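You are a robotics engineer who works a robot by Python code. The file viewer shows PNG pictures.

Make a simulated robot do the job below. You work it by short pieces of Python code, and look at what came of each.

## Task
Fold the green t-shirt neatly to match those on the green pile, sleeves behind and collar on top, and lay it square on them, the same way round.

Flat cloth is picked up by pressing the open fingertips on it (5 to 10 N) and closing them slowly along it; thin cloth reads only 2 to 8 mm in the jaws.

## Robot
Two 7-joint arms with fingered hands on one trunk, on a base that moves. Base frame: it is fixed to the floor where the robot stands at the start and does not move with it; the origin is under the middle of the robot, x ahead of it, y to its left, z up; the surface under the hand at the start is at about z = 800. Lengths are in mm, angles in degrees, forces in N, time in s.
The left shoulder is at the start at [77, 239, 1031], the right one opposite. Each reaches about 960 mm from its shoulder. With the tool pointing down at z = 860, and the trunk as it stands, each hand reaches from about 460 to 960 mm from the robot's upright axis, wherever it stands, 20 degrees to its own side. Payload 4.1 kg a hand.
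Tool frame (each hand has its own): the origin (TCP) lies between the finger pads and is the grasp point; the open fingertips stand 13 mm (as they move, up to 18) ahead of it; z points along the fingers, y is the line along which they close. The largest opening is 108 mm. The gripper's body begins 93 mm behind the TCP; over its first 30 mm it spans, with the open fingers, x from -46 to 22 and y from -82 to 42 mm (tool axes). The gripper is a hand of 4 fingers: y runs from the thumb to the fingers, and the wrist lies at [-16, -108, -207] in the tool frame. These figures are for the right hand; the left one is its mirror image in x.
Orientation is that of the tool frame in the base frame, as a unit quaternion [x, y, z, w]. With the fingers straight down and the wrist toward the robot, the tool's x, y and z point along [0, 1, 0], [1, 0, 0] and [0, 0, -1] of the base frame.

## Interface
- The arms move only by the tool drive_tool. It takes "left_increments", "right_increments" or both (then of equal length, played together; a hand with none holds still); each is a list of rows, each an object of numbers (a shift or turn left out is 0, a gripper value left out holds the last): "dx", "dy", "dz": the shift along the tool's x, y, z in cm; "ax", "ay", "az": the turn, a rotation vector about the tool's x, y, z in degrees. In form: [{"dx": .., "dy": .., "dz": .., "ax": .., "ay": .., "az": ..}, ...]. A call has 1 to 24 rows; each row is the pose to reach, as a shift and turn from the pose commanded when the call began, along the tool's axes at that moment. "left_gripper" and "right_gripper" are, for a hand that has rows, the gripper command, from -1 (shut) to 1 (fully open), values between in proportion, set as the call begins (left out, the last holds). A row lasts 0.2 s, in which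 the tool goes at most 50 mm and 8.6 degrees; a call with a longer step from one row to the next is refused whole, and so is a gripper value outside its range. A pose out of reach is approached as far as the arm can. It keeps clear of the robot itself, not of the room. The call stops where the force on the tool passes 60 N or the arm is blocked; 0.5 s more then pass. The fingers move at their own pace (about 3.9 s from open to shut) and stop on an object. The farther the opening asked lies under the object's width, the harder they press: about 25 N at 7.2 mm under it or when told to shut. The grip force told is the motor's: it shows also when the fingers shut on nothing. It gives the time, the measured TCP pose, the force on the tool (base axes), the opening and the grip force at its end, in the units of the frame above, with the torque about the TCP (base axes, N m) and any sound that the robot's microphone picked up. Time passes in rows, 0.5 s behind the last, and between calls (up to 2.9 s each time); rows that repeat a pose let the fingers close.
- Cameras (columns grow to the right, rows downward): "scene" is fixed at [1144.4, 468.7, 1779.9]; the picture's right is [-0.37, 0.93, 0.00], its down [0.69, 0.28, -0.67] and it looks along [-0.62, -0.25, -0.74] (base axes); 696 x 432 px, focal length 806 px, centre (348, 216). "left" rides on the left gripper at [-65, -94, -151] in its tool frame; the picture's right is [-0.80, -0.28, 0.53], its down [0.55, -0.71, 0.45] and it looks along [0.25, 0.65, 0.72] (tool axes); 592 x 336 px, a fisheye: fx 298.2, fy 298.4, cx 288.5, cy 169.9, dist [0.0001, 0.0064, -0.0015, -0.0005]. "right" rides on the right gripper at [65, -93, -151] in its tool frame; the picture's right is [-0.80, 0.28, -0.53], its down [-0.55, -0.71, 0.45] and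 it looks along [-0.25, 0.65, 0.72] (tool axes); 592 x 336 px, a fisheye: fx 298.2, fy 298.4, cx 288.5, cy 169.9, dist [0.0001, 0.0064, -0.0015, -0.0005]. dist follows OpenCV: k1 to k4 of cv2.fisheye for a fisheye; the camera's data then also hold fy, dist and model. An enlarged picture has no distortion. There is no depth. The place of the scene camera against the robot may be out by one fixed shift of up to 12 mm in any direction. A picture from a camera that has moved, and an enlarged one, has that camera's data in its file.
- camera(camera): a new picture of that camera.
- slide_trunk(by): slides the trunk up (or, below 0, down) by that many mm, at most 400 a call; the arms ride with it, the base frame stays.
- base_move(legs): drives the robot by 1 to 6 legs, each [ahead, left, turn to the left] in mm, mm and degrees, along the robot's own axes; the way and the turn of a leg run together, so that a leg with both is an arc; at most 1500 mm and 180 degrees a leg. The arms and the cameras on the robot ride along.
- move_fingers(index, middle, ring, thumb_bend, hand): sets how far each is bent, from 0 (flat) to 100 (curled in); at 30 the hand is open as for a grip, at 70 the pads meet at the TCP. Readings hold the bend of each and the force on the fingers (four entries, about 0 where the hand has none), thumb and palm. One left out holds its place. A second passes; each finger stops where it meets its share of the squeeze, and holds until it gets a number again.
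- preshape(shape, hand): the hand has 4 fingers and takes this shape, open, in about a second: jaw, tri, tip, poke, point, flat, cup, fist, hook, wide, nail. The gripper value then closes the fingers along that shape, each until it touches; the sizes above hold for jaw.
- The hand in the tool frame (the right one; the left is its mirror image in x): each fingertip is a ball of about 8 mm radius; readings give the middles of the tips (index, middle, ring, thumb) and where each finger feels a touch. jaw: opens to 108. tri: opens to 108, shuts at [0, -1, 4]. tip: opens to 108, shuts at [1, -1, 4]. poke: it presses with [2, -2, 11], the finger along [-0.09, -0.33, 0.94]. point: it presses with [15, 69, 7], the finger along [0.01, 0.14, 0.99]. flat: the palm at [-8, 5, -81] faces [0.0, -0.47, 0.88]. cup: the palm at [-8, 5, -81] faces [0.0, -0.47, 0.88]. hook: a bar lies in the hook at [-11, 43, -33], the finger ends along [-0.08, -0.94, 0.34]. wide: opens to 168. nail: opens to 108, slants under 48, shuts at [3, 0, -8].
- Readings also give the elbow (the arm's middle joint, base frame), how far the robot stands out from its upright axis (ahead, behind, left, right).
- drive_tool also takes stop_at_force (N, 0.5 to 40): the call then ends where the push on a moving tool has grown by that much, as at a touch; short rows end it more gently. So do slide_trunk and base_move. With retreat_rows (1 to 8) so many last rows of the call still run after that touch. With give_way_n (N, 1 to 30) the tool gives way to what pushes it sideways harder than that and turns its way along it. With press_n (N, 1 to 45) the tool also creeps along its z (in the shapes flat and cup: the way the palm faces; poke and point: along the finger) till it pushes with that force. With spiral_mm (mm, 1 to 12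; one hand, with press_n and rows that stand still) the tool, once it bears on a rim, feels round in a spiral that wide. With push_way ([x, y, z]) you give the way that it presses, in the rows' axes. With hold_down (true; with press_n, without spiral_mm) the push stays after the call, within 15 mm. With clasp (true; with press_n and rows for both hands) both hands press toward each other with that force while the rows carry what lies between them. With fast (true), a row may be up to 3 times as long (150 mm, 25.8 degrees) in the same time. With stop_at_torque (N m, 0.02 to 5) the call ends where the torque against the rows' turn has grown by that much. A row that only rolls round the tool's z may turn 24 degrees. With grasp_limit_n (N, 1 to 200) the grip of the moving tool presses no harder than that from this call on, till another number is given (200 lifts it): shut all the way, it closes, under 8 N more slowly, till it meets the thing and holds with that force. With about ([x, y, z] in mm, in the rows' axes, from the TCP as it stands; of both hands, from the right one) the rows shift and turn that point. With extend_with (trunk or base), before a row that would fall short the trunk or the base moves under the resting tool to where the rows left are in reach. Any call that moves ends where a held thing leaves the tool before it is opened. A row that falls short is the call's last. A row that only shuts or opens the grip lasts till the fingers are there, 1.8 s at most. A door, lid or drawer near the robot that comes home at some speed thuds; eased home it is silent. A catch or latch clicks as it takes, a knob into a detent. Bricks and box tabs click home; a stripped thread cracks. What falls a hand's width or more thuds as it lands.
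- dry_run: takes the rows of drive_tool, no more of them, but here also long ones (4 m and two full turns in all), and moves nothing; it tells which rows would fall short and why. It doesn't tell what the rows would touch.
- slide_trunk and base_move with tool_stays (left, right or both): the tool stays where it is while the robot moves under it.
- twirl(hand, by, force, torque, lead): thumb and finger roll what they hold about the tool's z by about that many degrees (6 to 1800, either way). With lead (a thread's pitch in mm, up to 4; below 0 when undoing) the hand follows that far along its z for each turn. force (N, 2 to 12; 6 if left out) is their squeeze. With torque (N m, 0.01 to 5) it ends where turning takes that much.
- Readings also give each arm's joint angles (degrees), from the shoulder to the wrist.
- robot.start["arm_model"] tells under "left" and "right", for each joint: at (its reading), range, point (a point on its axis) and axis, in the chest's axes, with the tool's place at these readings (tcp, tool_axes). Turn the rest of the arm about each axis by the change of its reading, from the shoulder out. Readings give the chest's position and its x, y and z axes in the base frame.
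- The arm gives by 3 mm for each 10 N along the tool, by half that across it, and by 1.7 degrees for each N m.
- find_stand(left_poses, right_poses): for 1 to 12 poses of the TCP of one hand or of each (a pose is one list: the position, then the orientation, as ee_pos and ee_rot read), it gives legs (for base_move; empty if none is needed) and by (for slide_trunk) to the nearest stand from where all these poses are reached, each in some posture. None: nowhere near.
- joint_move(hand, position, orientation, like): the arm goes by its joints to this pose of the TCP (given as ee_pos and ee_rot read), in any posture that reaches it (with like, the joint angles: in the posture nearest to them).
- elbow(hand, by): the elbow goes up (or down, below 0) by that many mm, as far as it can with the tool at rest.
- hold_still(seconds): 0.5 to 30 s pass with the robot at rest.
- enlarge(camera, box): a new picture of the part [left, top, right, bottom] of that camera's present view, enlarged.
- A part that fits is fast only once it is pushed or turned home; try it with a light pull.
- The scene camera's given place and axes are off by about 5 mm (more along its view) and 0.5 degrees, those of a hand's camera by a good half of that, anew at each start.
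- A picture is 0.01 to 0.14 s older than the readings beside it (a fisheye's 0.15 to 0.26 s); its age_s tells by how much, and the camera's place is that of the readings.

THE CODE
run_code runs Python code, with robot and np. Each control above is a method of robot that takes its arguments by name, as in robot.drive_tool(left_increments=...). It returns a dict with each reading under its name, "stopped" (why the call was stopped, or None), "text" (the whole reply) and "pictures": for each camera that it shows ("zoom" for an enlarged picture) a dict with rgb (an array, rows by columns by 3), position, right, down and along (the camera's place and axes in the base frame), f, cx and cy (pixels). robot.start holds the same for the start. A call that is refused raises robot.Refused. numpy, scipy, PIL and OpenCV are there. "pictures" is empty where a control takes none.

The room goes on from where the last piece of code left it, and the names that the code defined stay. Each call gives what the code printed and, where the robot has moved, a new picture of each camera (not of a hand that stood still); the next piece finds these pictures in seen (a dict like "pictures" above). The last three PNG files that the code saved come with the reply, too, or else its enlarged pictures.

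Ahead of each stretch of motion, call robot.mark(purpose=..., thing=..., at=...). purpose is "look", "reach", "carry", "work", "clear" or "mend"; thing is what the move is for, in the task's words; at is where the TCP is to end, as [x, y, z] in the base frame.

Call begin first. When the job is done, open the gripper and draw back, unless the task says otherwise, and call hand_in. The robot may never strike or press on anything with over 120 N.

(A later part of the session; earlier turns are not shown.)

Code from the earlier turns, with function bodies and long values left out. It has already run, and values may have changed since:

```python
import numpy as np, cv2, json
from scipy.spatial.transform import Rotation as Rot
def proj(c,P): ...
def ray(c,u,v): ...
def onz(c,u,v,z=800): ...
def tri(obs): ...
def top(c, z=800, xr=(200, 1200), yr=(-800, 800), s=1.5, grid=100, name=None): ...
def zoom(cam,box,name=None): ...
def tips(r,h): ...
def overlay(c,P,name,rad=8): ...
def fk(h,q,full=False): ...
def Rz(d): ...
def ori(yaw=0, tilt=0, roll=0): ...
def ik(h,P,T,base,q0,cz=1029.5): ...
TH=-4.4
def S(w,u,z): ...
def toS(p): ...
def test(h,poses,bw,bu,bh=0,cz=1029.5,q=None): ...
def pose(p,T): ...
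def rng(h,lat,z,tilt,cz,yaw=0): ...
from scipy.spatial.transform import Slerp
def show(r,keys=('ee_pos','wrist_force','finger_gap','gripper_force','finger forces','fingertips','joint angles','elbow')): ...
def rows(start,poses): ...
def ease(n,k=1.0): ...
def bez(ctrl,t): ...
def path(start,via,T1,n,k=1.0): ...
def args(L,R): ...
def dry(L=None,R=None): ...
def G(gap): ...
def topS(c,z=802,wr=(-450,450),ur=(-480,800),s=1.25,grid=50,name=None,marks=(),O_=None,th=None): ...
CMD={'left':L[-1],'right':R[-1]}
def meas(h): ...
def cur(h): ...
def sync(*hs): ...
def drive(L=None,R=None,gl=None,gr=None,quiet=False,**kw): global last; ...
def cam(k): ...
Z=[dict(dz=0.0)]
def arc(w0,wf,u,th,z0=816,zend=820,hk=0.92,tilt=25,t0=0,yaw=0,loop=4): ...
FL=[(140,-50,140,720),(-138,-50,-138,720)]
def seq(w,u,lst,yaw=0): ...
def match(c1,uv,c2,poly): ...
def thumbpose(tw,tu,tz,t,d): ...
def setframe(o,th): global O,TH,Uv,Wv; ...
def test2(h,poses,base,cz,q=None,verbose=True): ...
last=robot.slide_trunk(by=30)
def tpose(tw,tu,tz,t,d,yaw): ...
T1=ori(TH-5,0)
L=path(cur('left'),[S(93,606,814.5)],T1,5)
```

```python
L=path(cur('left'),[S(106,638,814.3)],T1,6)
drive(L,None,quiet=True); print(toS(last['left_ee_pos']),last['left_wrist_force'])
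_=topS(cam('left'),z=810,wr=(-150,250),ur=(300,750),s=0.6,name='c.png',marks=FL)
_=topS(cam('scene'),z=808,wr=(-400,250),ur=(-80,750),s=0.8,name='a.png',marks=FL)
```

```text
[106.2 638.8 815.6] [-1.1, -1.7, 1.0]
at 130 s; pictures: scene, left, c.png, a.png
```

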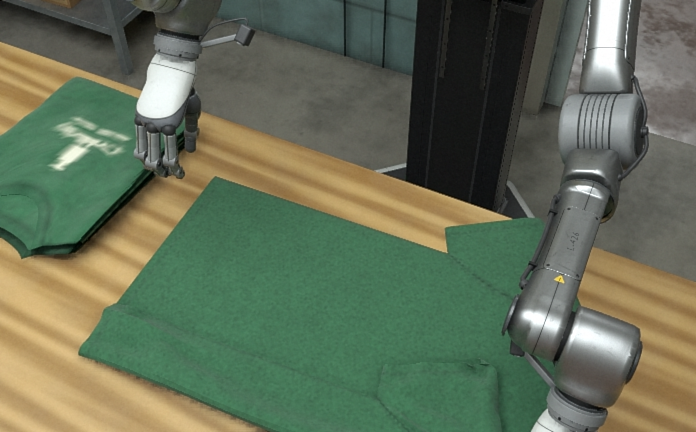

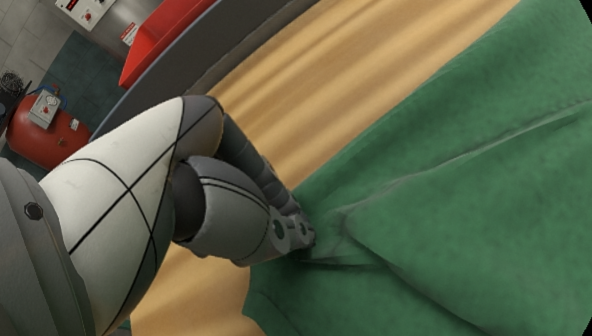

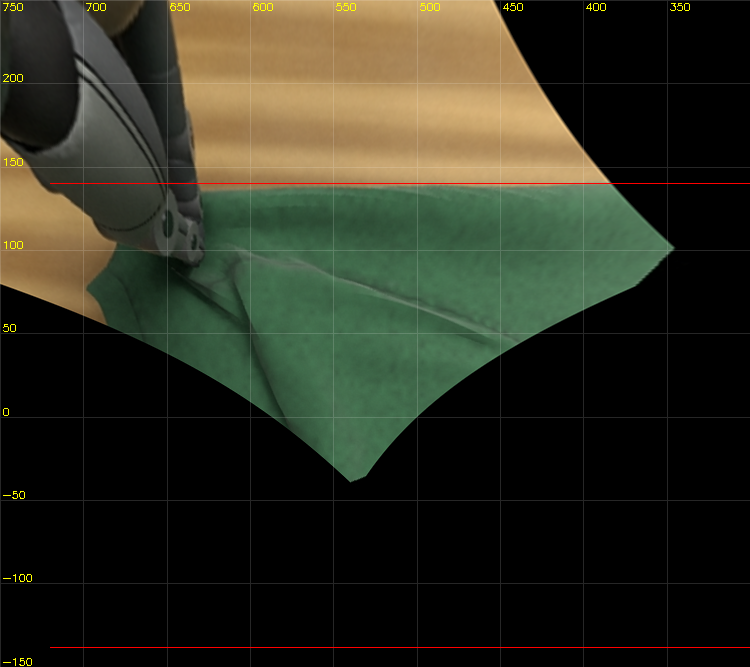

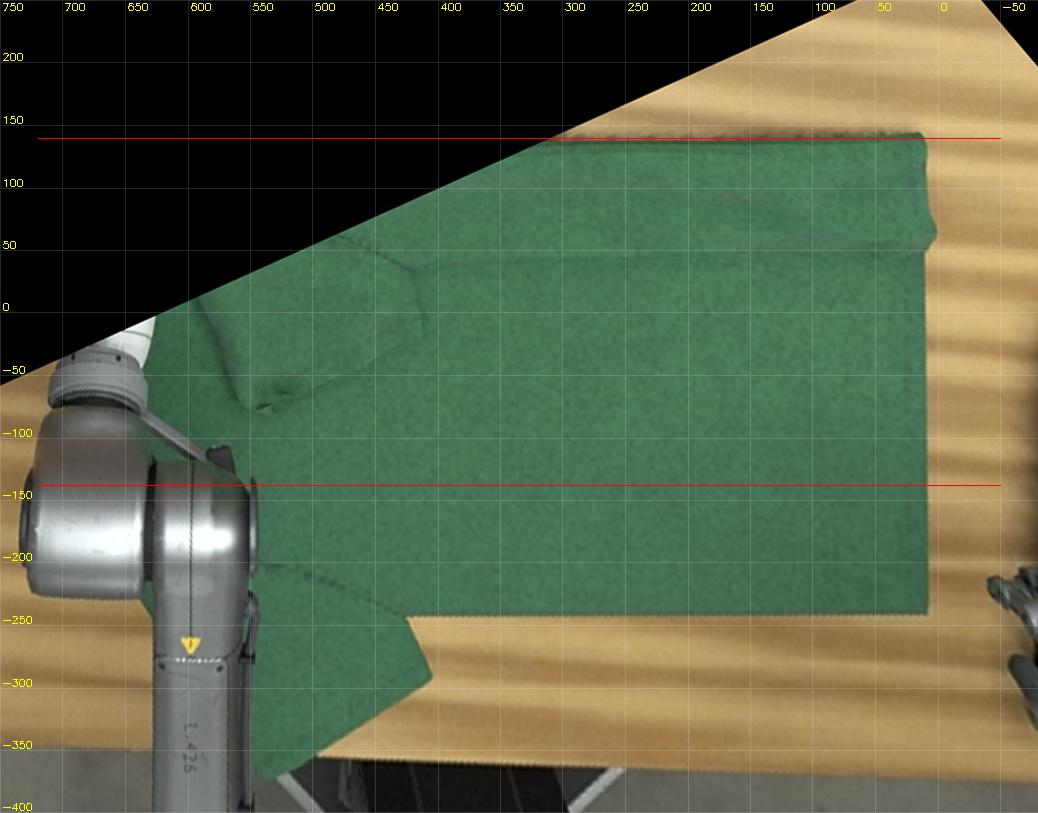

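```python
setframe(S(9,10,0),TH+0.1)
sync('right')
robot.mark(purpose='reach',thing='near cuff corner and near hem corner of the green t-shirt',at=[float(v) for v in S(-415,540,835)])
L=path(cur('left'),[S(97,628,900),S(-150,600,930),S(-400,545,920),S(-418,540,835)],ori(TH-2,28),22,0.9)
R=path(cur('right'),[S(-220,35,930),S(-226,33,835)],ori(TH,1.5),22)
print(max(np.linalg.norm(a[0]-b[0]) for a,b in zip(L[1:],L[:-1])))
dry(L,R)
q=np.array(last['left_joint angles'],float)
for p,T in L[::3]+[L[-1]]:
    q,e=ik('left',p,T,last['robot x, y, heading'],q,1270); pts=fk('left',q,True)[2]
    print(np.round(toS(p)),round(e),np.round(q),[np.round(toS(Rz(-4.6)@x+[-142,180,1270])) for x in pts[[3,5]]])
```

```text
39.763755778332836
every row is in reach
left fingertips at the last pose, as now bent (base frame): [[193.0, 442.0, 834.0], [153.0, 456.0, 890.0], [149.0, 474.0, 896.0], [184.0, 442.0, 832.0]]
right fingertips at the last pose, as now bent (base frame): [[383.0, -62.0, 832.0], [382.0, -81.0, 832.0], [382.0, -98.0, 836.0], [330.0, -71.0, 832.0]]
[ 98. 628. 820.] 0 [ 45.  20.   1.  45.  23. -55.  -6.] [array([-343.,  576., 1050.]), array([ -12.,  651., 1026.])]
[ 71. 625. 856.] 0 [ 38.  20.   3.  64.  20. -64.  -3.] [array([-379.,  588., 1013.]), array([ -47.,  648., 1058.])]
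[ -8. 614. 888.] 0 [ 25.  17.   5.  92.  16. -74.   1.] [array([-453.,  593.,  956.]), array([-141.,  637., 1081.])]
[-117.  597.  905.] 0 [  9.  13.   5. 117.  13. -78.   3.] [array([-556.,  582.,  909.]), array([-268.,  620., 1085.])]
[-234.  577.  906.] 0 [ -9.   7.   3. 136.   9. -73.   1.] [array([-685.,  549.,  891.]), array([-402.,  599., 1070.])]
[-336.  558.  892.] 0 [-32.  34. -20. 141. -17. -47.  42.] [array([-827.,  701.,  989.]), array([-518.,  579., 1040.])]
[-402.  544.  861.] 0 [-46.  24. -19. 137. -28. -28.  40.] [array([-923.,  623., 1013.]), array([-593.,  565.,  998.])]
[-418.  540.  835.] 0 [-50.  18. -18. 132. -31. -19.  38.] [array([-943.,  584., 1018.]), array([-613.,  560.,  967.])]
[-418.  540.  835.] 0 [-50.  18. -18. 132. -31. -19.  38.] [array([-943.,  584., 1018.]), array([-613.,  560.,  967.])]
at 131 s; pictures: scene
```

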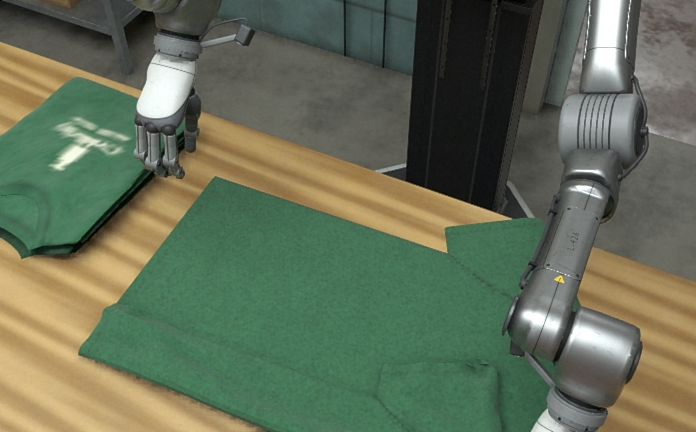

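```python
sc=cam('scene'); print([onz(sc,u,v,0) for u,v in [(400,70),(330,50),(560,110),(130,75)]])
drive(L,R,G(40),G(31))
C3=zoom('left',[200,110,420,330],'a.png')
_=topS(cam('right'),z=804,wr=(-330,-100),ur=(-80,200),s=0.5,grid=25,name='b.png',marks=[tuple(toS(p)[:2]) for p in tips(last,'right')])
N1=zoom('scene',[430,170,590,270],'c.png')
```

```text
[array([-1059.7,  -220. ,     0. ]), array([-1075. ,  -496.1,     0. ]), array([-1056.5,   352.8,     0. ]), array([ -677. , -1094.2,     0. ])]
t 141.0 stopped None base [-142.3, 180.5, -4.6] chest z 1270.5
left S [-418.2  540.5  835.6] z-axis [0.467, -0.029, -0.884] yaw -4.0
    {'ee_pos': [184.2, 444.6, 835.6], 'wrist_force': [-1.1, -1.9, 1.8], 'finger_gap': 38.8, 'gripper_force': 0.0, 'finger forces': [0.1, 0.0, 0.1, 0.0, 0.0, 0.0], 'fingertips': [[0.0, 27.7, 4.5], [8.7, -4.5, -51.3], [27.6, -8.2, -59.7], [1.7, -29.0, 3.0]], 'joint angles': [-51.1, 12.6, -15.8, 135.0, -17.1, -19.7, 20.9], 'elbow': [-341.0, 475.0, 1016.0]}
right S [-226.7   33.   835. ] z-axis [0.021, 0.001, -1.0] yaw -2.3
    {'ee_pos': [356.1, -69.9, 835.0], 'wrist_force': [1.1, 1.5, 1.6], 'finger_gap': 31.2, 'gripper_force': 0.1, 'finger forces': [0.0, 0.0, 0.1, 0.0, 0.1, 0.0], 'fingertips': [[7.5, 23.8, 4.1], [-9.9, 23.3, 3.7], [-27.3, 24.5, 0.3], [-0.9, -24.0, 3.3]], 'joint angles': [66.6, 60.0, -94.9, 119.4, -155.2, 61.2, -83.5], 'elbow': [182.0, -347.0, 1236.0]}
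at 141 s; pictures: scene, right, left, a.png, b.png, c.png
```

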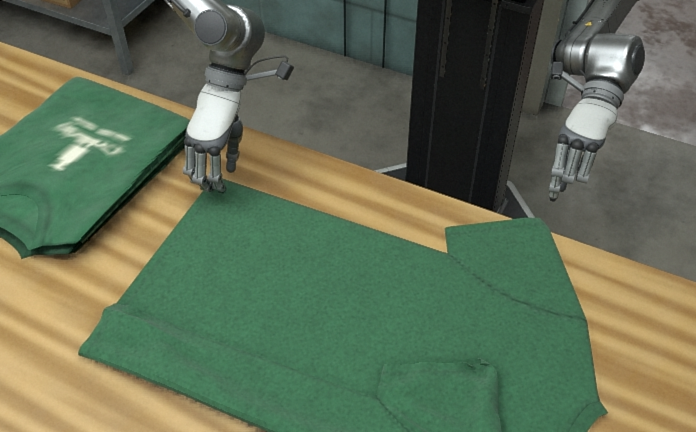

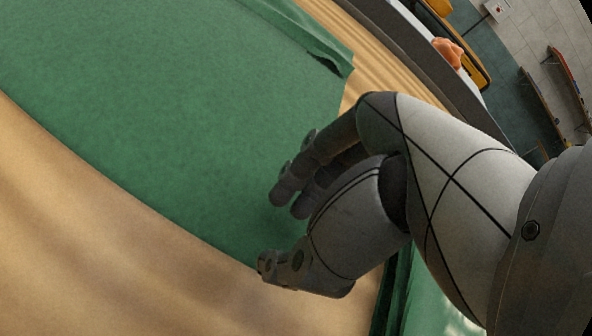

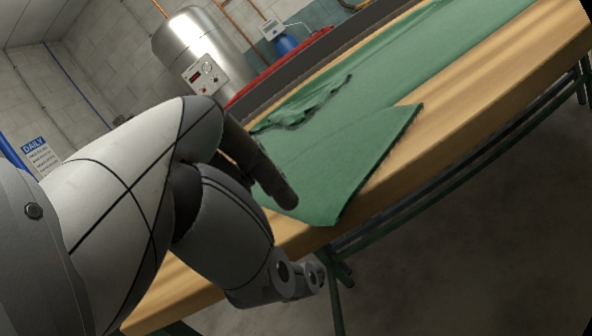

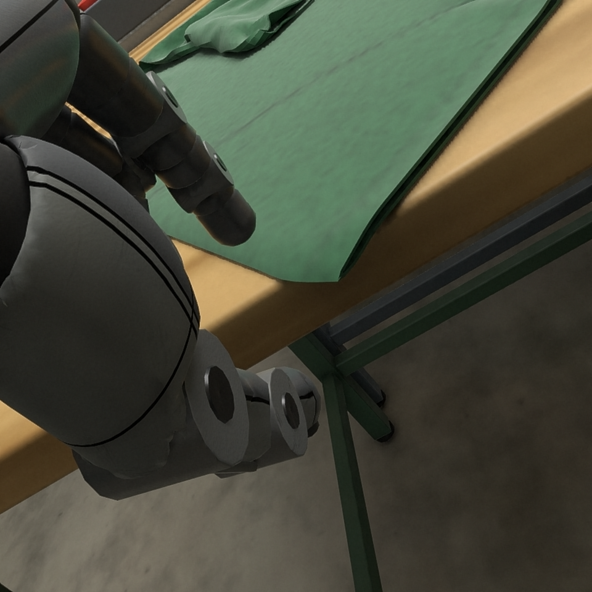

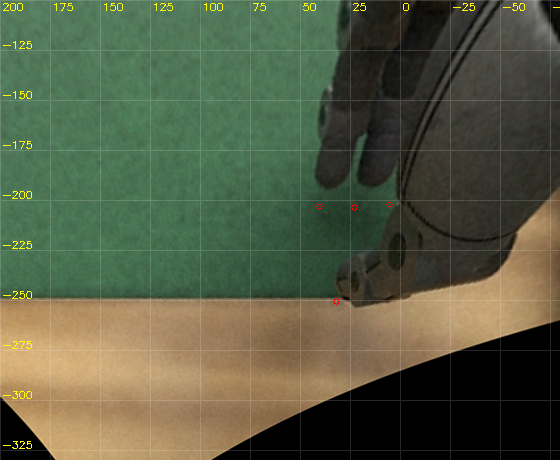

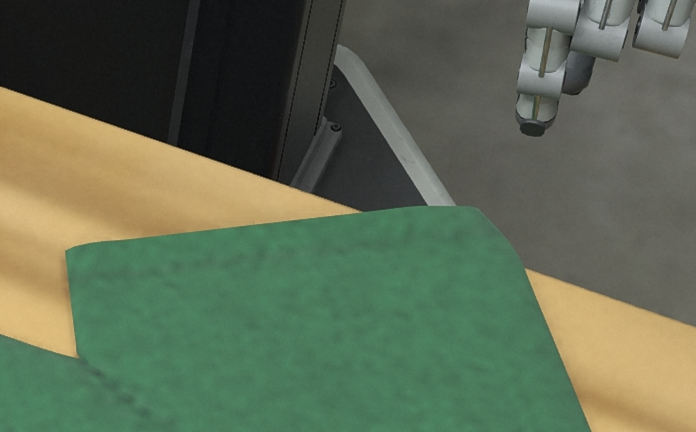

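```python
p,e=tri([(C3,339,281),(N1,475,207)]); print('corner',toS(p),e)
print('cuff mid',match(C3,(365,232),N1,[(300,219),(360,212),(420,206),(475,207)]))
print('top edge',match(C3,(280,280),N1,[(475,207),(500,228),(527,268),(560,350)]), match(C3,(230,258),N1,[(475,207),(500,228),(527,268),(560,350)]))
print('table edge scene',[toS(onz(N1,u,v,801)) for u,v in [(360,212),(527,268),(696,325)]])
print('table edge left',[toS(onz(C3,u,v,801)) for u,v in [(200,335),(283,283),(400,212),(580,95)]])
print([toS(p) for p in tips(last,'left')])
```

```text
corner [-388.9  526.1  800.1] [array([-3.1,  2. ]), array([-3.2, -0.3])]
cuff mid (array([-378.4,  510. ,  803.8]), np.float64(0.1))
top edge (array([-373.6,  544.6,  803. ]), np.float64(0.3)) (array([-345.7,  563. ,  806.5]), np.float64(0.1))
table edge scene [array([-368.1,  488.4,  801. ]), array([-366.5,  553. ,  801. ]), array([-364.7,  616.6,  801. ])]
table edge left [array([-372.4,  581.7,  801. ]), array([-373.1,  544.7,  801. ]), array([-375.1,  497.1,  801. ]), array([-374.1,  430.6,  801. ])]
[array([-391.7,  539.7,  844.6]), array([-445.9,  549.9,  878.9]), array([-452.6,  569. ,  884.6]), array([-442.4,  543. ,  819.4])]
at 141 s; pictures: none, as the robot has not moved
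```

```python
def ipose(iw,iu,iz,t,d,yaw=0):
    a=np.radians(t); h=d*np.cos(a)+4.3*np.sin(a); v=d*np.sin(a)-4.3*np.cos(a); y=np.radians(yaw)
    return S(iw-h*np.cos(y),iu-h*np.sin(y),iz-v),ori(TH+yaw,t)
p1,T1=ipose(-354,526,812.5,37,20.5,-2)
L=path(cur('left'),[p1+[-35,0,8],p1+[-22,0,2],p1+[0,0,3],p1],T1,11)
R=path(cur('right'),[S(-223,33,816)],ori(TH,1.5),11)
dry(L,R)
drive(L,R,G(25),None); print([toS(p) for p in tips(last,'left')],[toS(p) for p in tips(last,'right')])
C3=zoom('left',[230,140,400,310],'a.png')
N1=zoom('scene',[470,170,590,250],'c.png')
```

```text
every row is in reach
left fingertips at the last pose, as now bent (base frame): [[254.0, 427.0, 817.0], [196.0, 441.0, 842.0], [188.0, 459.0, 847.0], [208.0, 433.0, 784.0]]
right fingertips at the last pose, as now bent (base frame): [[383.0, -63.0, 813.0], [383.0, -81.0, 813.0], [383.0, -98.0, 817.0], [336.0, -70.0, 813.0]]
t 143.5 stopped None base [-142.3, 180.5, -4.6] chest z 1270.5
left S [-373.3  526.4  803.7] z-axis [0.597, -0.043, -0.801] yaw -4.1
    {'ee_pos': [228.6, 428.8, 803.7], 'wrist_force': [-0.8, -2.0, -0.7], 'finger_gap': 24.3, 'gripper_force': 0.0, 'finger forces': [0.0, 0.1, 0.1, 0.1, 0.0, 0.0], 'fingertips': [[-0.4, 19.8, 4.4], [9.9, -4.4, -50.7], [27.6, -8.2, -59.7], [0.8, -20.8, 3.1]], 'joint angles': [-45.2, 4.8, -13.2, 123.0, -18.0, -5.5, 17.5], 'elbow': [-308.0, 431.0, 979.1]}
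right S [-223.3   33.   816.1] z-axis [0.021, 0.001, -1.0] yaw -2.3
    {'ee_pos': [359.5, -70.0, 816.1], 'wrist_force': [0.5, 1.0, 1.8], 'finger_gap': 31.2, 'gripper_force': 0.0, 'finger forces': [0.0, 0.0, 0.1, 0.0, 0.0, 0.0], 'fingertips': [[7.5, 23.8, 4.1], [-9.9, 23.3, 3.7], [-27.3, 24.5, 0.3], [-0.9, -24.0, 3.3]], 'joint angles': [64.9, 58.5, -95.1, 117.0, -157.0, 60.2, -83.2], 'elbow': [184.0, -343.0, 1223.0]}
[array([-354.8,  525.4,  812. ]), array([-406.8,  537.5,  841.7]), array([-414.6,  555.4,  846.6]), array([-388. ,  527.7,  788.8])] [array([-199.4,   40.5,  812.5]), array([-199.9,   23.1,  812.9]), array([-198.8,    5.7,  816.3]), array([-247.2,   32.2,  812.3])]
at 144 s; pictures: scene, right, left, a.png, c.png
```

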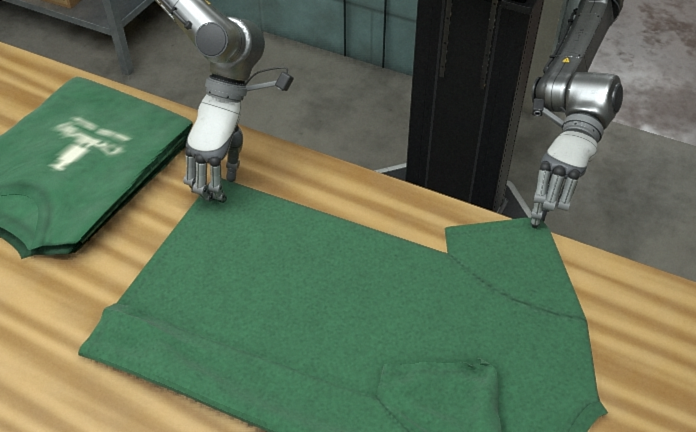

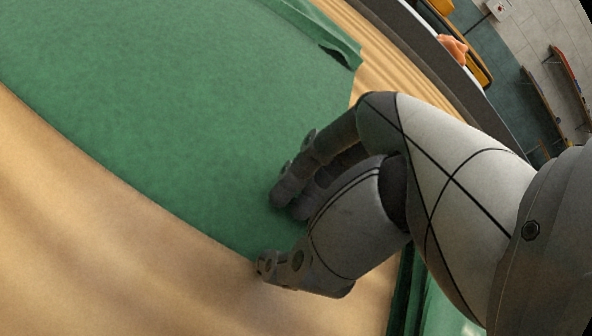

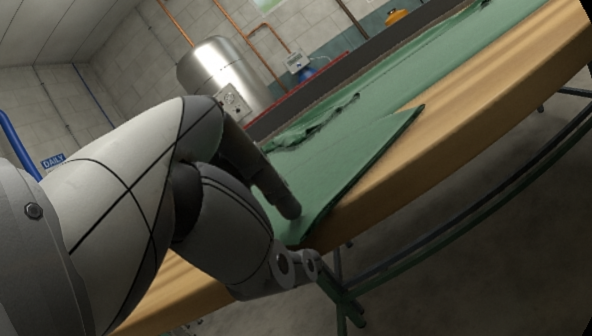

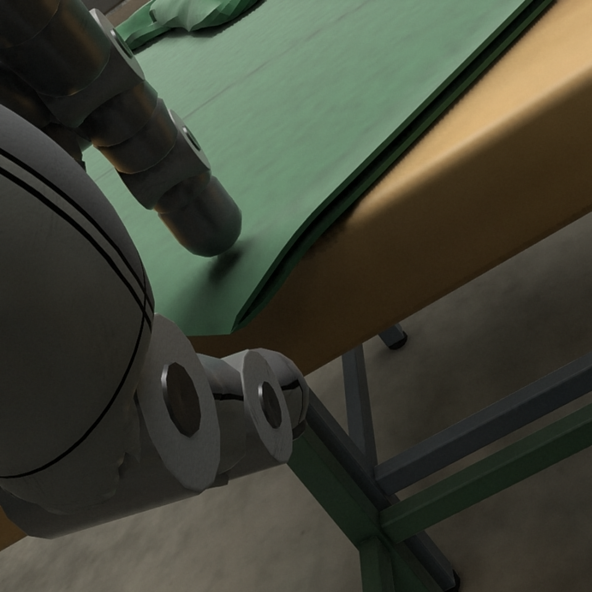

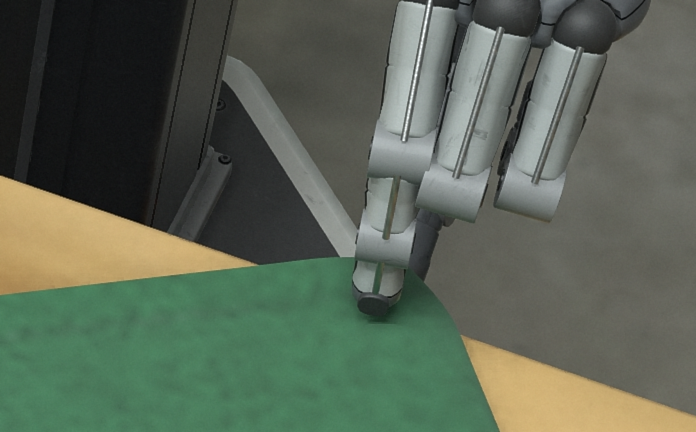

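```python
print(proj(C3,S(-388.9,526.1,800.1)),[toS(onz(C3,231,333,z)) for z in (790,795,800,805)])
print([ (z,toS(onz(C3,350,208,z))) for z in (798,800,802)])
overlay(C3,list(tips(last,'left')[[0,3]]),'a.png')
```

```text
[214.5 333.4] [array([-370.5,  530.4,  790. ]), array([-381.4,  526.3,  795. ]), array([-392.4,  522.3,  800. ]), array([-403.3,  518.2,  805. ])]
[(798, array([-367.6,  495.2,  798. ])), (800, array([-372.5,  494.4,  800. ])), (802, array([-377.5,  493.6,  802. ]))]
at 144 s; pictures: a.png
```

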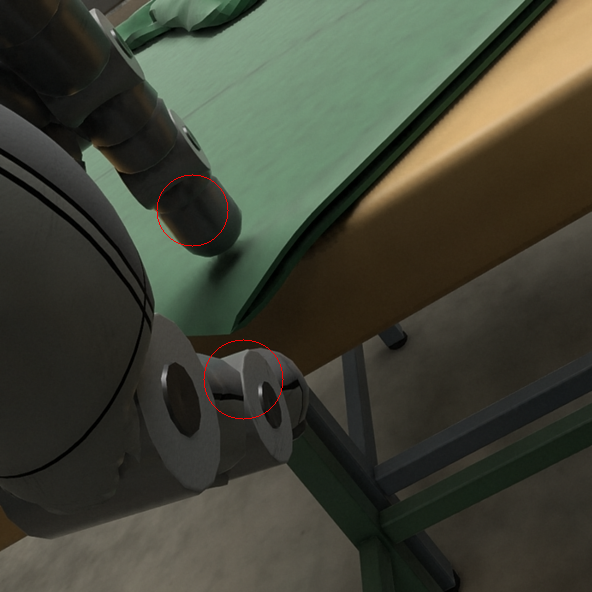

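```python
robot.mark(purpose='work',thing='pinch the near cuff corner of the green t-shirt',at=[float(v) for v in S(-361,526,815)])
L=[ipose(-353,526,z,t,d,-2) for z,t,d in [(811.5,29,17.8),(811,21,15),(811,13,12.3),(811.3,6,9.6),(811.5,3,7.5),(811.5,3,7),(811.5,3,7),(811.5,3,7),(811.5,3,7)]]
drive(L,None,-1); print([toS(p) for p in tips(last,'left')])
C3=zoom('left',[230,140,400,310],'a.png')
N1=zoom('scene',[470,170,590,250],'c.png')
```

```text
t 145.9 stopped None base [-142.3, 180.5, -4.6] chest z 1270.5
left S [-360.1  526.3  816.2] z-axis [0.058, -0.006, -0.998] yaw -4.1
    {'ee_pos': [241.7, 428.2, 816.2], 'wrist_force': [1.9, -1.8, -0.8], 'finger_gap': 0.0, 'gripper_force': 24.8, 'finger forces': [0.0, 0.0, 0.0, 0.0, 0.0, 0.0], 'fingertips': [[-1.8, 4.9, 5.9], [9.5, -5.0, -57.0], [27.4, -7.9, -66.3], [-0.9, -9.2, 4.4]], 'joint angles': [-26.6, 20.1, -19.7, 138.5, -5.1, -69.2, 23.6], 'elbow': [-195.0, 538.0, 936.0]}
right S [-223.2   33.2  816.2] z-axis [0.021, 0.001, -1.0] yaw -2.3
    {'ee_pos': [359.6, -69.8, 816.2], 'wrist_force': [0.6, 0.7, 1.4], 'finger_gap': 31.2, 'gripper_force': 0.1, 'finger forces': [0.0, 0.1, 0.0, 0.0, 0.0, 0.0], 'fingertips': [[7.5, 23.8, 4.1], [-9.9, 23.3, 3.7], [-27.3, 24.5, 0.3], [-0.9, -24.0, 3.3]], 'joint angles': [64.9, 58.6, -95.1, 117.1, -157.1, 60.2, -83.1], 'elbow': [184.0, -343.0, 1223.0]}
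[array([-355. ,  524.4,  810.6]), array([-368.1,  536.2,  872.8]), array([-370.9,  554.3,  881.9]), array([-369.1,  525.7,  811.3])]
at 146 s; pictures: scene, left, a.png, c.png
```

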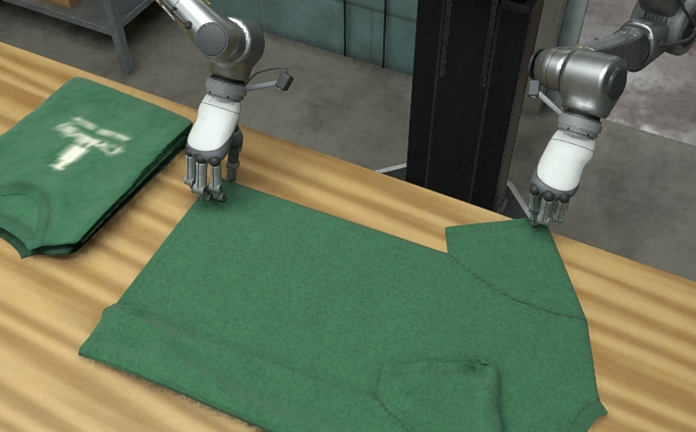

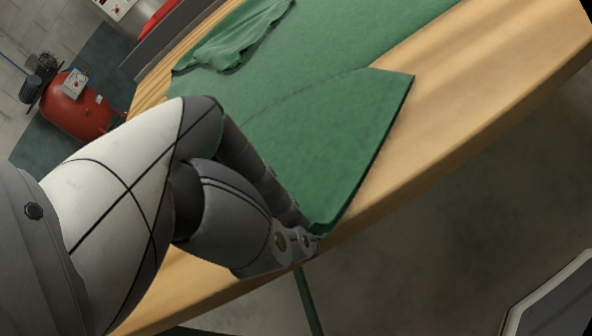

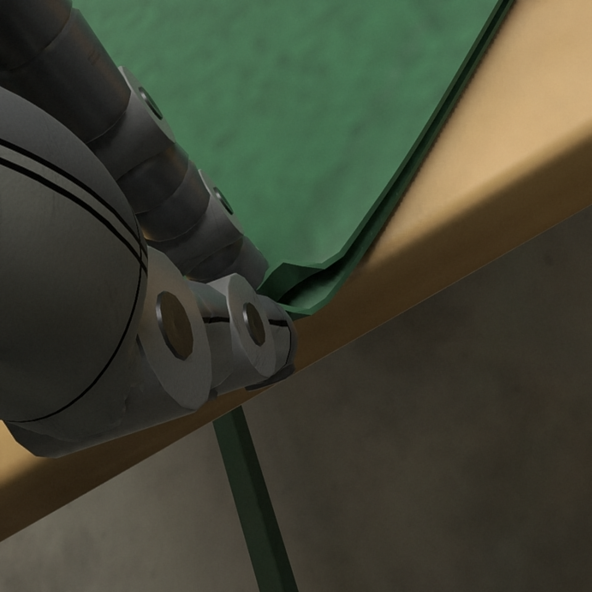

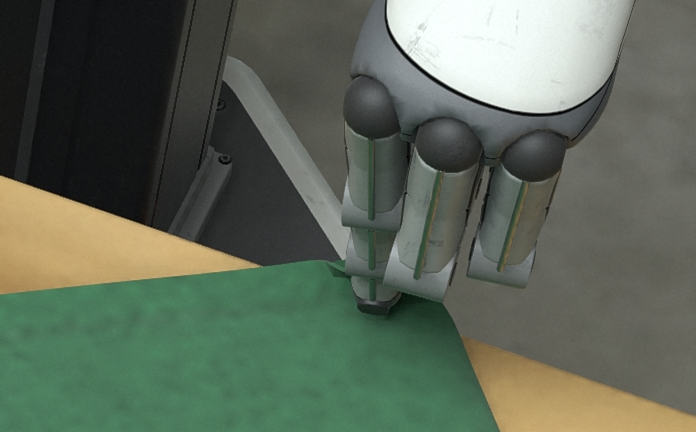

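```python
robot.mark(purpose='work',thing='pinch the near hem corner of the green t-shirt',at=[float(v) for v in S(-210,33,814)])
last=robot.drive_tool(right_increments=Z*7,press_n=8); print(toS(last['right_ee_pos']),last['right_wrist_force'],[toS(p) for p in tips(last,'right')])
sh=[0.2,0.45,0.7,0.95,1.2,1.3,1.3,1.3,1.3]
last=robot.drive_tool(right_increments=[dict(dy=s) for s in sh],right_gripper=-1,press_n=8); show(last)
B=zoom('right',[170,140,350,320],'b.png')
```

```text
[-223.    33.   813.9] [0.1, -0.7, 9.7] [array([-199.9,   42.2,  810.4]), array([-199.2,   24.8,  810. ]), array([-198.5,    5.7,  814.2]), array([-246.9,   32.2,  810. ])]
t 150.1 stopped None base [-142.3, 180.5, -4.6] chest z 1270.5
left S [-360.4  526.5  816.2] z-axis [0.058, -0.006, -0.998] yaw -4.0
    {'ee_pos': [241.4, 428.4, 816.2], 'wrist_force': [1.8, -1.8, -0.8], 'finger_gap': 0.0, 'gripper_force': 25.1, 'finger forces': [0.0, 0.0, 0.0, 0.0, 0.1, 0.1], 'fingertips': [[-1.8, 4.9, 5.9], [10.6, -3.3, -62.8], [26.7, -4.0, -71.3], [-0.9, -9.2, 4.4]], 'joint angles': [-26.5, 20.1, -19.7, 138.5, -5.1, -69.2, 23.6], 'elbow': [-195.0, 538.0, 936.0]}
right S [-209.2   33.5  814.5] z-axis [0.027, 0.001, -1.0] yaw -2.3
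    {'ee_pos': [373.6, -70.1, 814.5], 'wrist_force': [-1.0, -0.3, 7.3], 'finger_gap': 0.0, 'gripper_force': 25.0, 'finger forces': [0.0, 0.0, 0.0, 0.0, 0.1, 0.0], 'fingertips': [[8.0, 2.4, 3.6], [-9.0, 1.8, 4.8], [-26.4, 0.2, -0.3], [0.4, -9.7, 4.0]], 'joint angles': [65.3, 57.8, -95.0, 114.5, -156.3, 58.6, -84.1], 'elbow': [188.0, -339.0, 1223.0]}
at 150 s; pictures: scene, right, b.png
```

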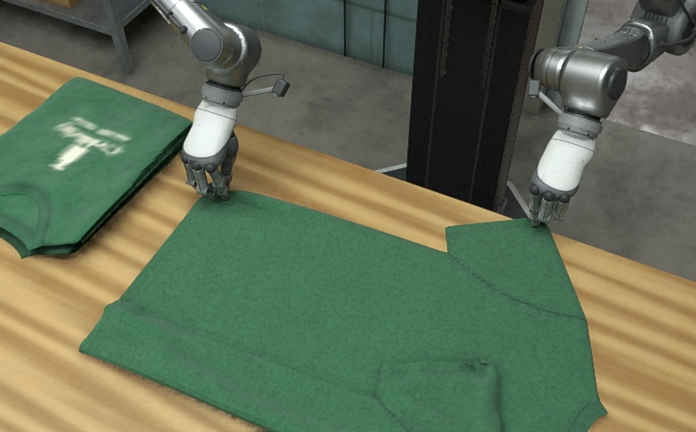

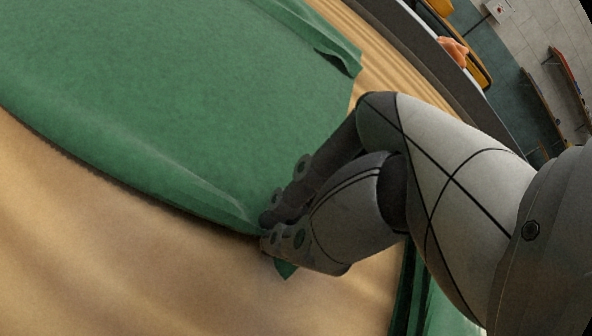

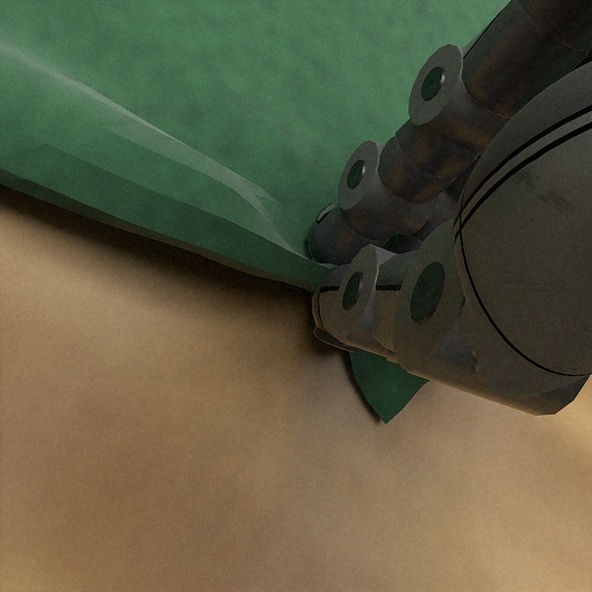

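```python
sync(); CMD['right']=(CMD['right'][0]-[0,0,2.0],CMD['right'][1])
FL=[(132,-50,132,720),(-144,-50,-144,720)]
robot.mark(purpose='work',thing='fold the near side of the green t-shirt inward',at=[float(v) for v in S(67,528,838)])
from scipy.interpolate import CubicSpline
def spl(start,wps,n,k=0.9):
    # wps: list of (w,u,z,yaw,tilt), evenly timed; starts at the commanded pose
    p0,T0=start; P=np.array([p0]+[S(*w[:3]) for w in wps]); Rs=Rot.from_matrix([T0]+[ori(TH+w[3],w[4]) for w in wps])
    t=np.linspace(0,1,len(P)); cs=CubicSpline(t,P,bc_type='natural'); sl=Slerp(t,Rs)
    return [(cs(e),sl(min(e,1.0)).as_matrix()) for e in ease(n,k)]
def steps(start,L): 
    X=[start]+L; return round(max(np.linalg.norm(a[0]-b[0]) for a,b in zip(X[1:],X[:-1])),1),round(max(np.degrees(Rot.from_matrix(a[1].T@b[1]).magnitude()) for a,b in zip(X[1:],X[:-1])),1)
L=spl(cur('left'),[(-305,527,890,-1,4),(-240,529,962,0,3),(-165,532,1016,0,0),(-95,534,995,0,-5),(-35,533,940,0,-10)],20)
R=spl(cur('right'),[(-197,33,838,0,1),(-180,33,860,0,0),(-155,33,877,0,-1),(-132,33,872,0,-3),(-114,33,856,0,-5)],20)
print(steps(cur('left'),L),steps(cur('right'),R)); dry(L,R)
drive(L,R)
_=topS(cam('scene'),z=808,wr=(-400,250),ur=(-80,750),s=0.8,name='a.png',marks=FL)
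```

```text
(np.float64(37.6), np.float64(1.8)) (np.float64(12.0), np.float64(0.7))
every row is in reach
left fingertips at the last pose, as now bent (base frame): [[571.0, 419.0, 932.0], [576.0, 431.0, 1001.0], [577.0, 448.0, 1009.0], [558.0, 421.0, 936.0]]
right fingertips at the last pose, as now bent (base frame): [[470.0, -64.0, 851.0], [469.0, -83.0, 851.0], [467.0, -101.0, 855.0], [458.0, -73.0, 852.0]]
t 154.8 stopped None base [-142.3, 180.5, -4.6] chest z 1270.5
left S [-33.8 532.3 937.6] z-axis [-0.18, 0.01, -0.984] yaw -2.6
    {'ee_pos': [568.0, 421.6, 937.6], 'wrist_force': [-1.1, -1.8, -1.6], 'finger_gap': 0.0, 'gripper_force': 25.1, 'finger forces': [0.1, 0.0, 0.1, 0.0, 0.0, 0.0], 'fingertips': [[-1.8, 4.9, 5.9], [10.6, -3.3, -62.8], [26.7, -4.0, -71.3], [-0.9, -9.2, 4.4]], 'joint angles': [33.5, 24.5, -11.1, 96.7, 22.4, -97.6, 24.2], 'elbow': [207.0, 520.0, 1000.0]}
right S [-114.5   32.8  855.2] z-axis [-0.083, -0.003, -0.997] yaw -2.0
    {'ee_pos': [468.2, -74.4, 855.2], 'wrist_force': [-0.3, 0.2, 1.6], 'finger_gap': 0.0, 'gripper_force': 24.6, 'finger forces': [0.0, 0.0, 0.0, 0.0, 0.0, 0.0], 'fingertips': [[9.4, 2.1, 4.2], [-6.8, 1.5, 4.4], [-26.4, 0.2, -0.3], [1.2, -8.5, 4.0]], 'joint angles': [75.3, 54.8, -96.2, 95.4, -130.1, 47.3, -104.4], 'elbow': [221.0, -311.0, 1267.0]}
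at 155 s; pictures: scene, right, left, a.png
```

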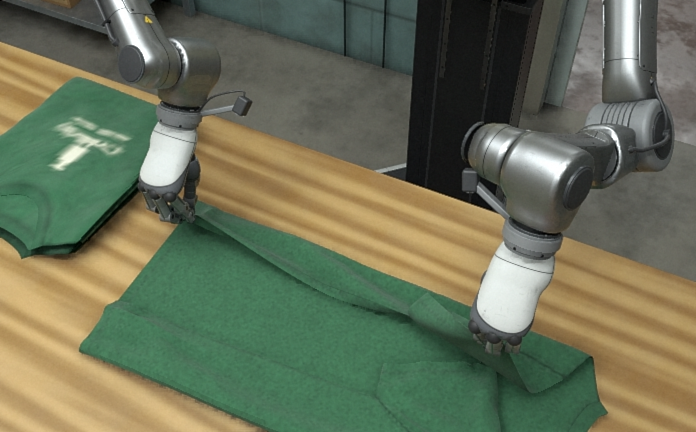

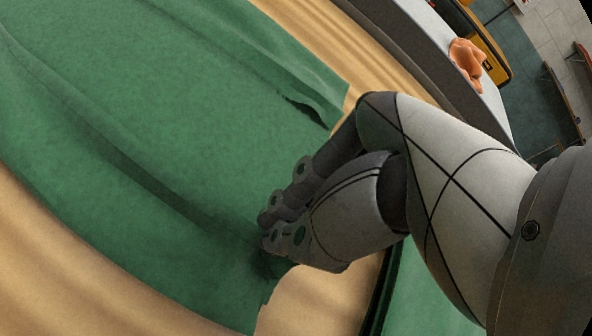

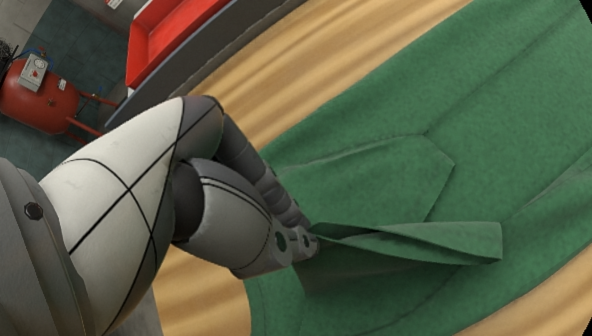

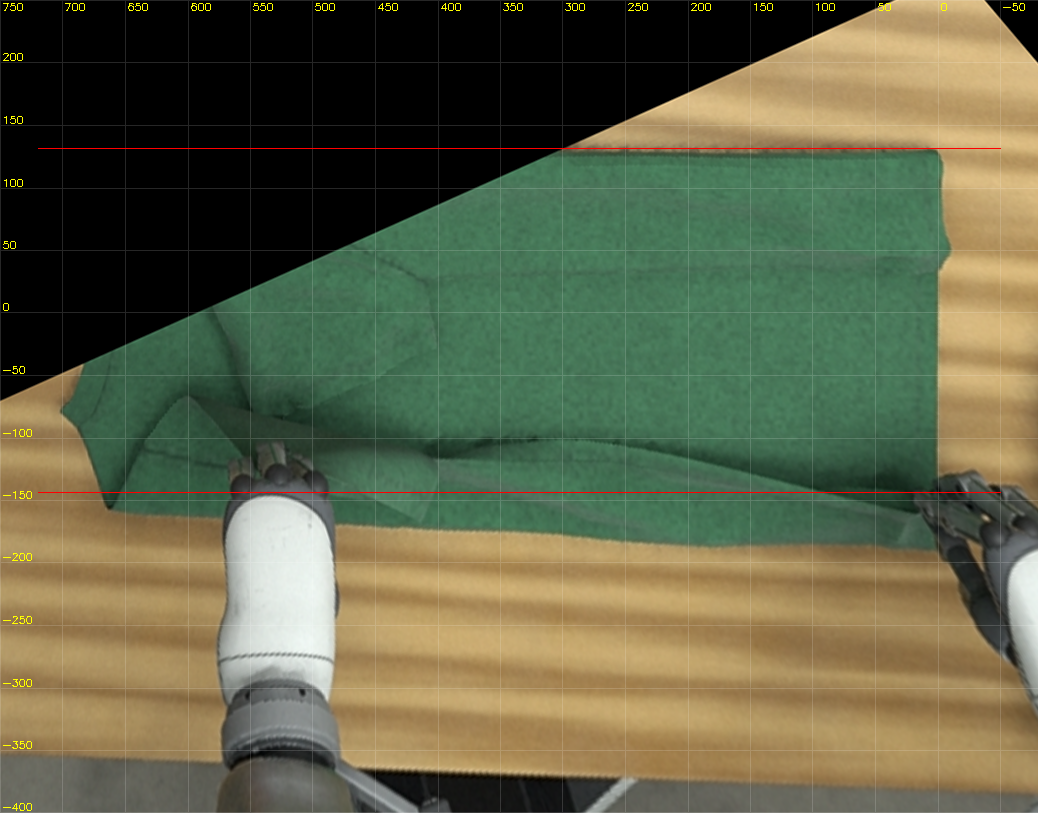

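```python
L=spl(cur('left'),[(10,532,903,0,-13),(52,531,866,0,-16)],9)
R=spl(cur('right'),[(-95,33,849,0,-6),(-76,33,838,0,-7)],9)
drive(L,R,quiet=True)
_=topS(cam('scene'),z=815,wr=(-300,250),ur=(-80,750),s=0.8,name='a.png',marks=FL)
_=topS(cam('right'),z=815,wr=(-250,200),ur=(-80,500),s=0.8,name='b.png',marks=FL)
```

```text
at 157 s; pictures: scene, right, left, a.png, b.png
```

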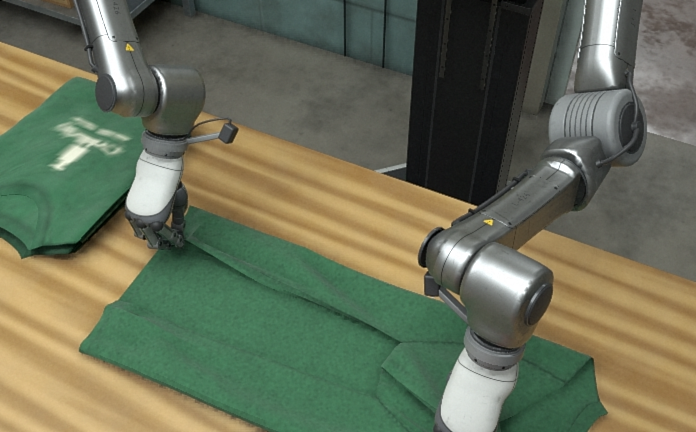

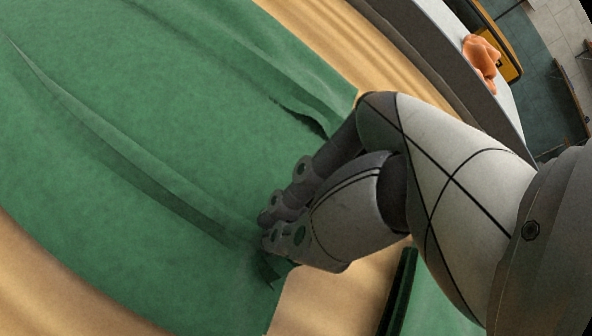

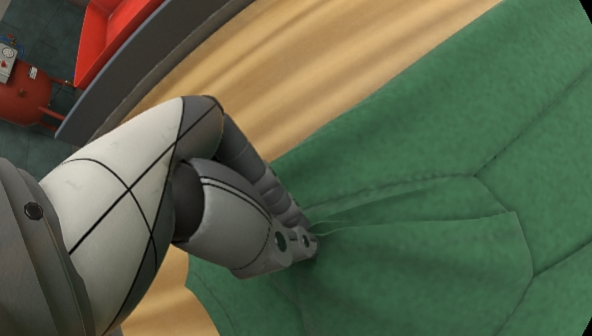

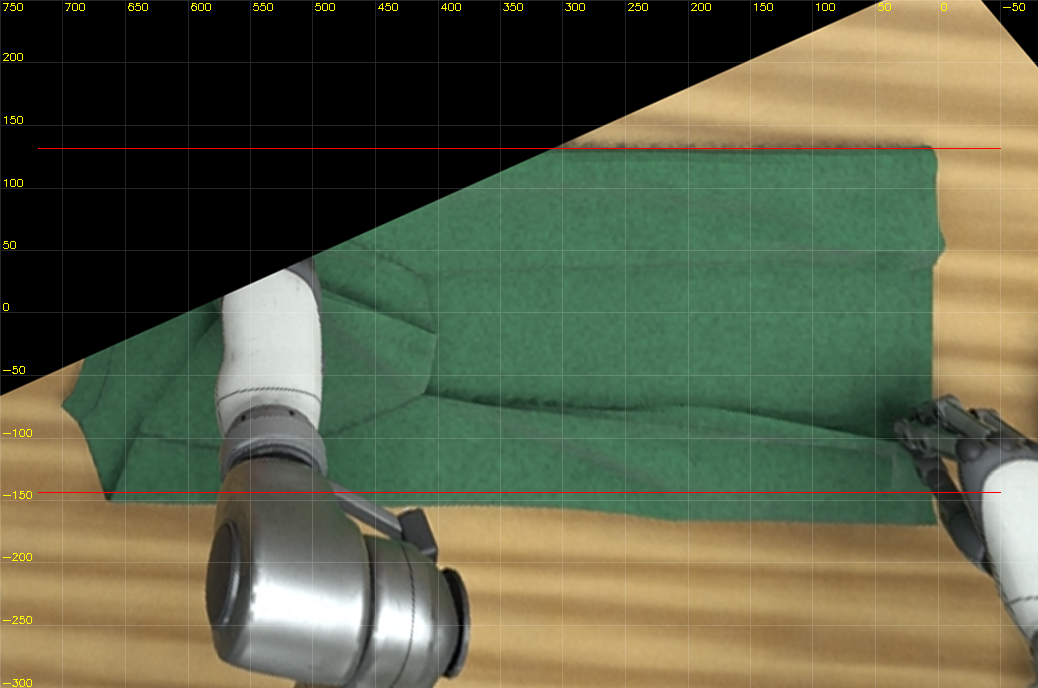

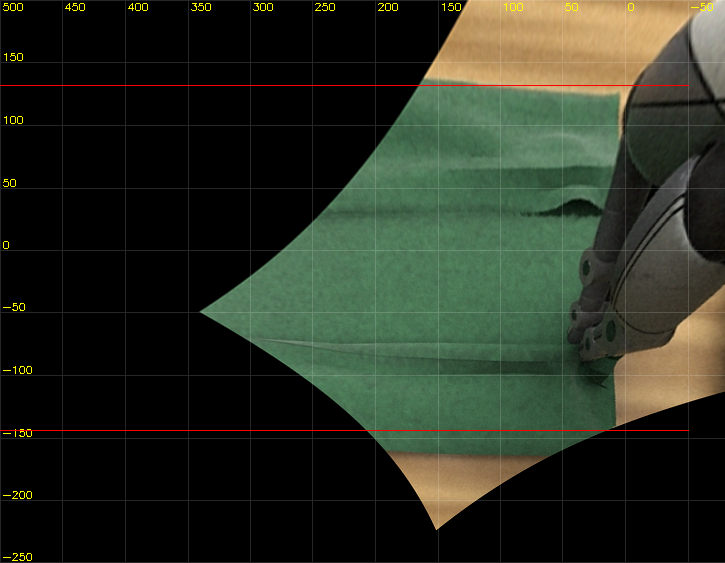

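```python
L=spl(cur('left'),[(68,530,853,0,-17),(80,530,840,0,-18)],7)
R=spl(cur('right'),[(-58,33,833,0,-9),(-41,33,825,0,-12)],7)
drive(L,R,quiet=True); print(toS(last['left_ee_pos']),toS(last['right_ee_pos']),last['left_wrist_force'],last['right_wrist_force'])
_=topS(cam('scene'),z=815,wr=(-300,250),ur=(-80,750),s=0.8,name='a.png',marks=FL)
_=topS(cam('right'),z=815,wr=(-250,200),ur=(-80,500),s=0.8,name='b.png',marks=FL)
B=zoom('scene',[140,190,340,320],'c.png')
```

```text
[ 81.7 529.6 837.1] [-41.1  32.2 823.5] [0.0, 0.2, -1.6] [-0.2, -0.6, 0.2]
at 162 s; pictures: scene, right, left, a.png, b.png, c.png
```

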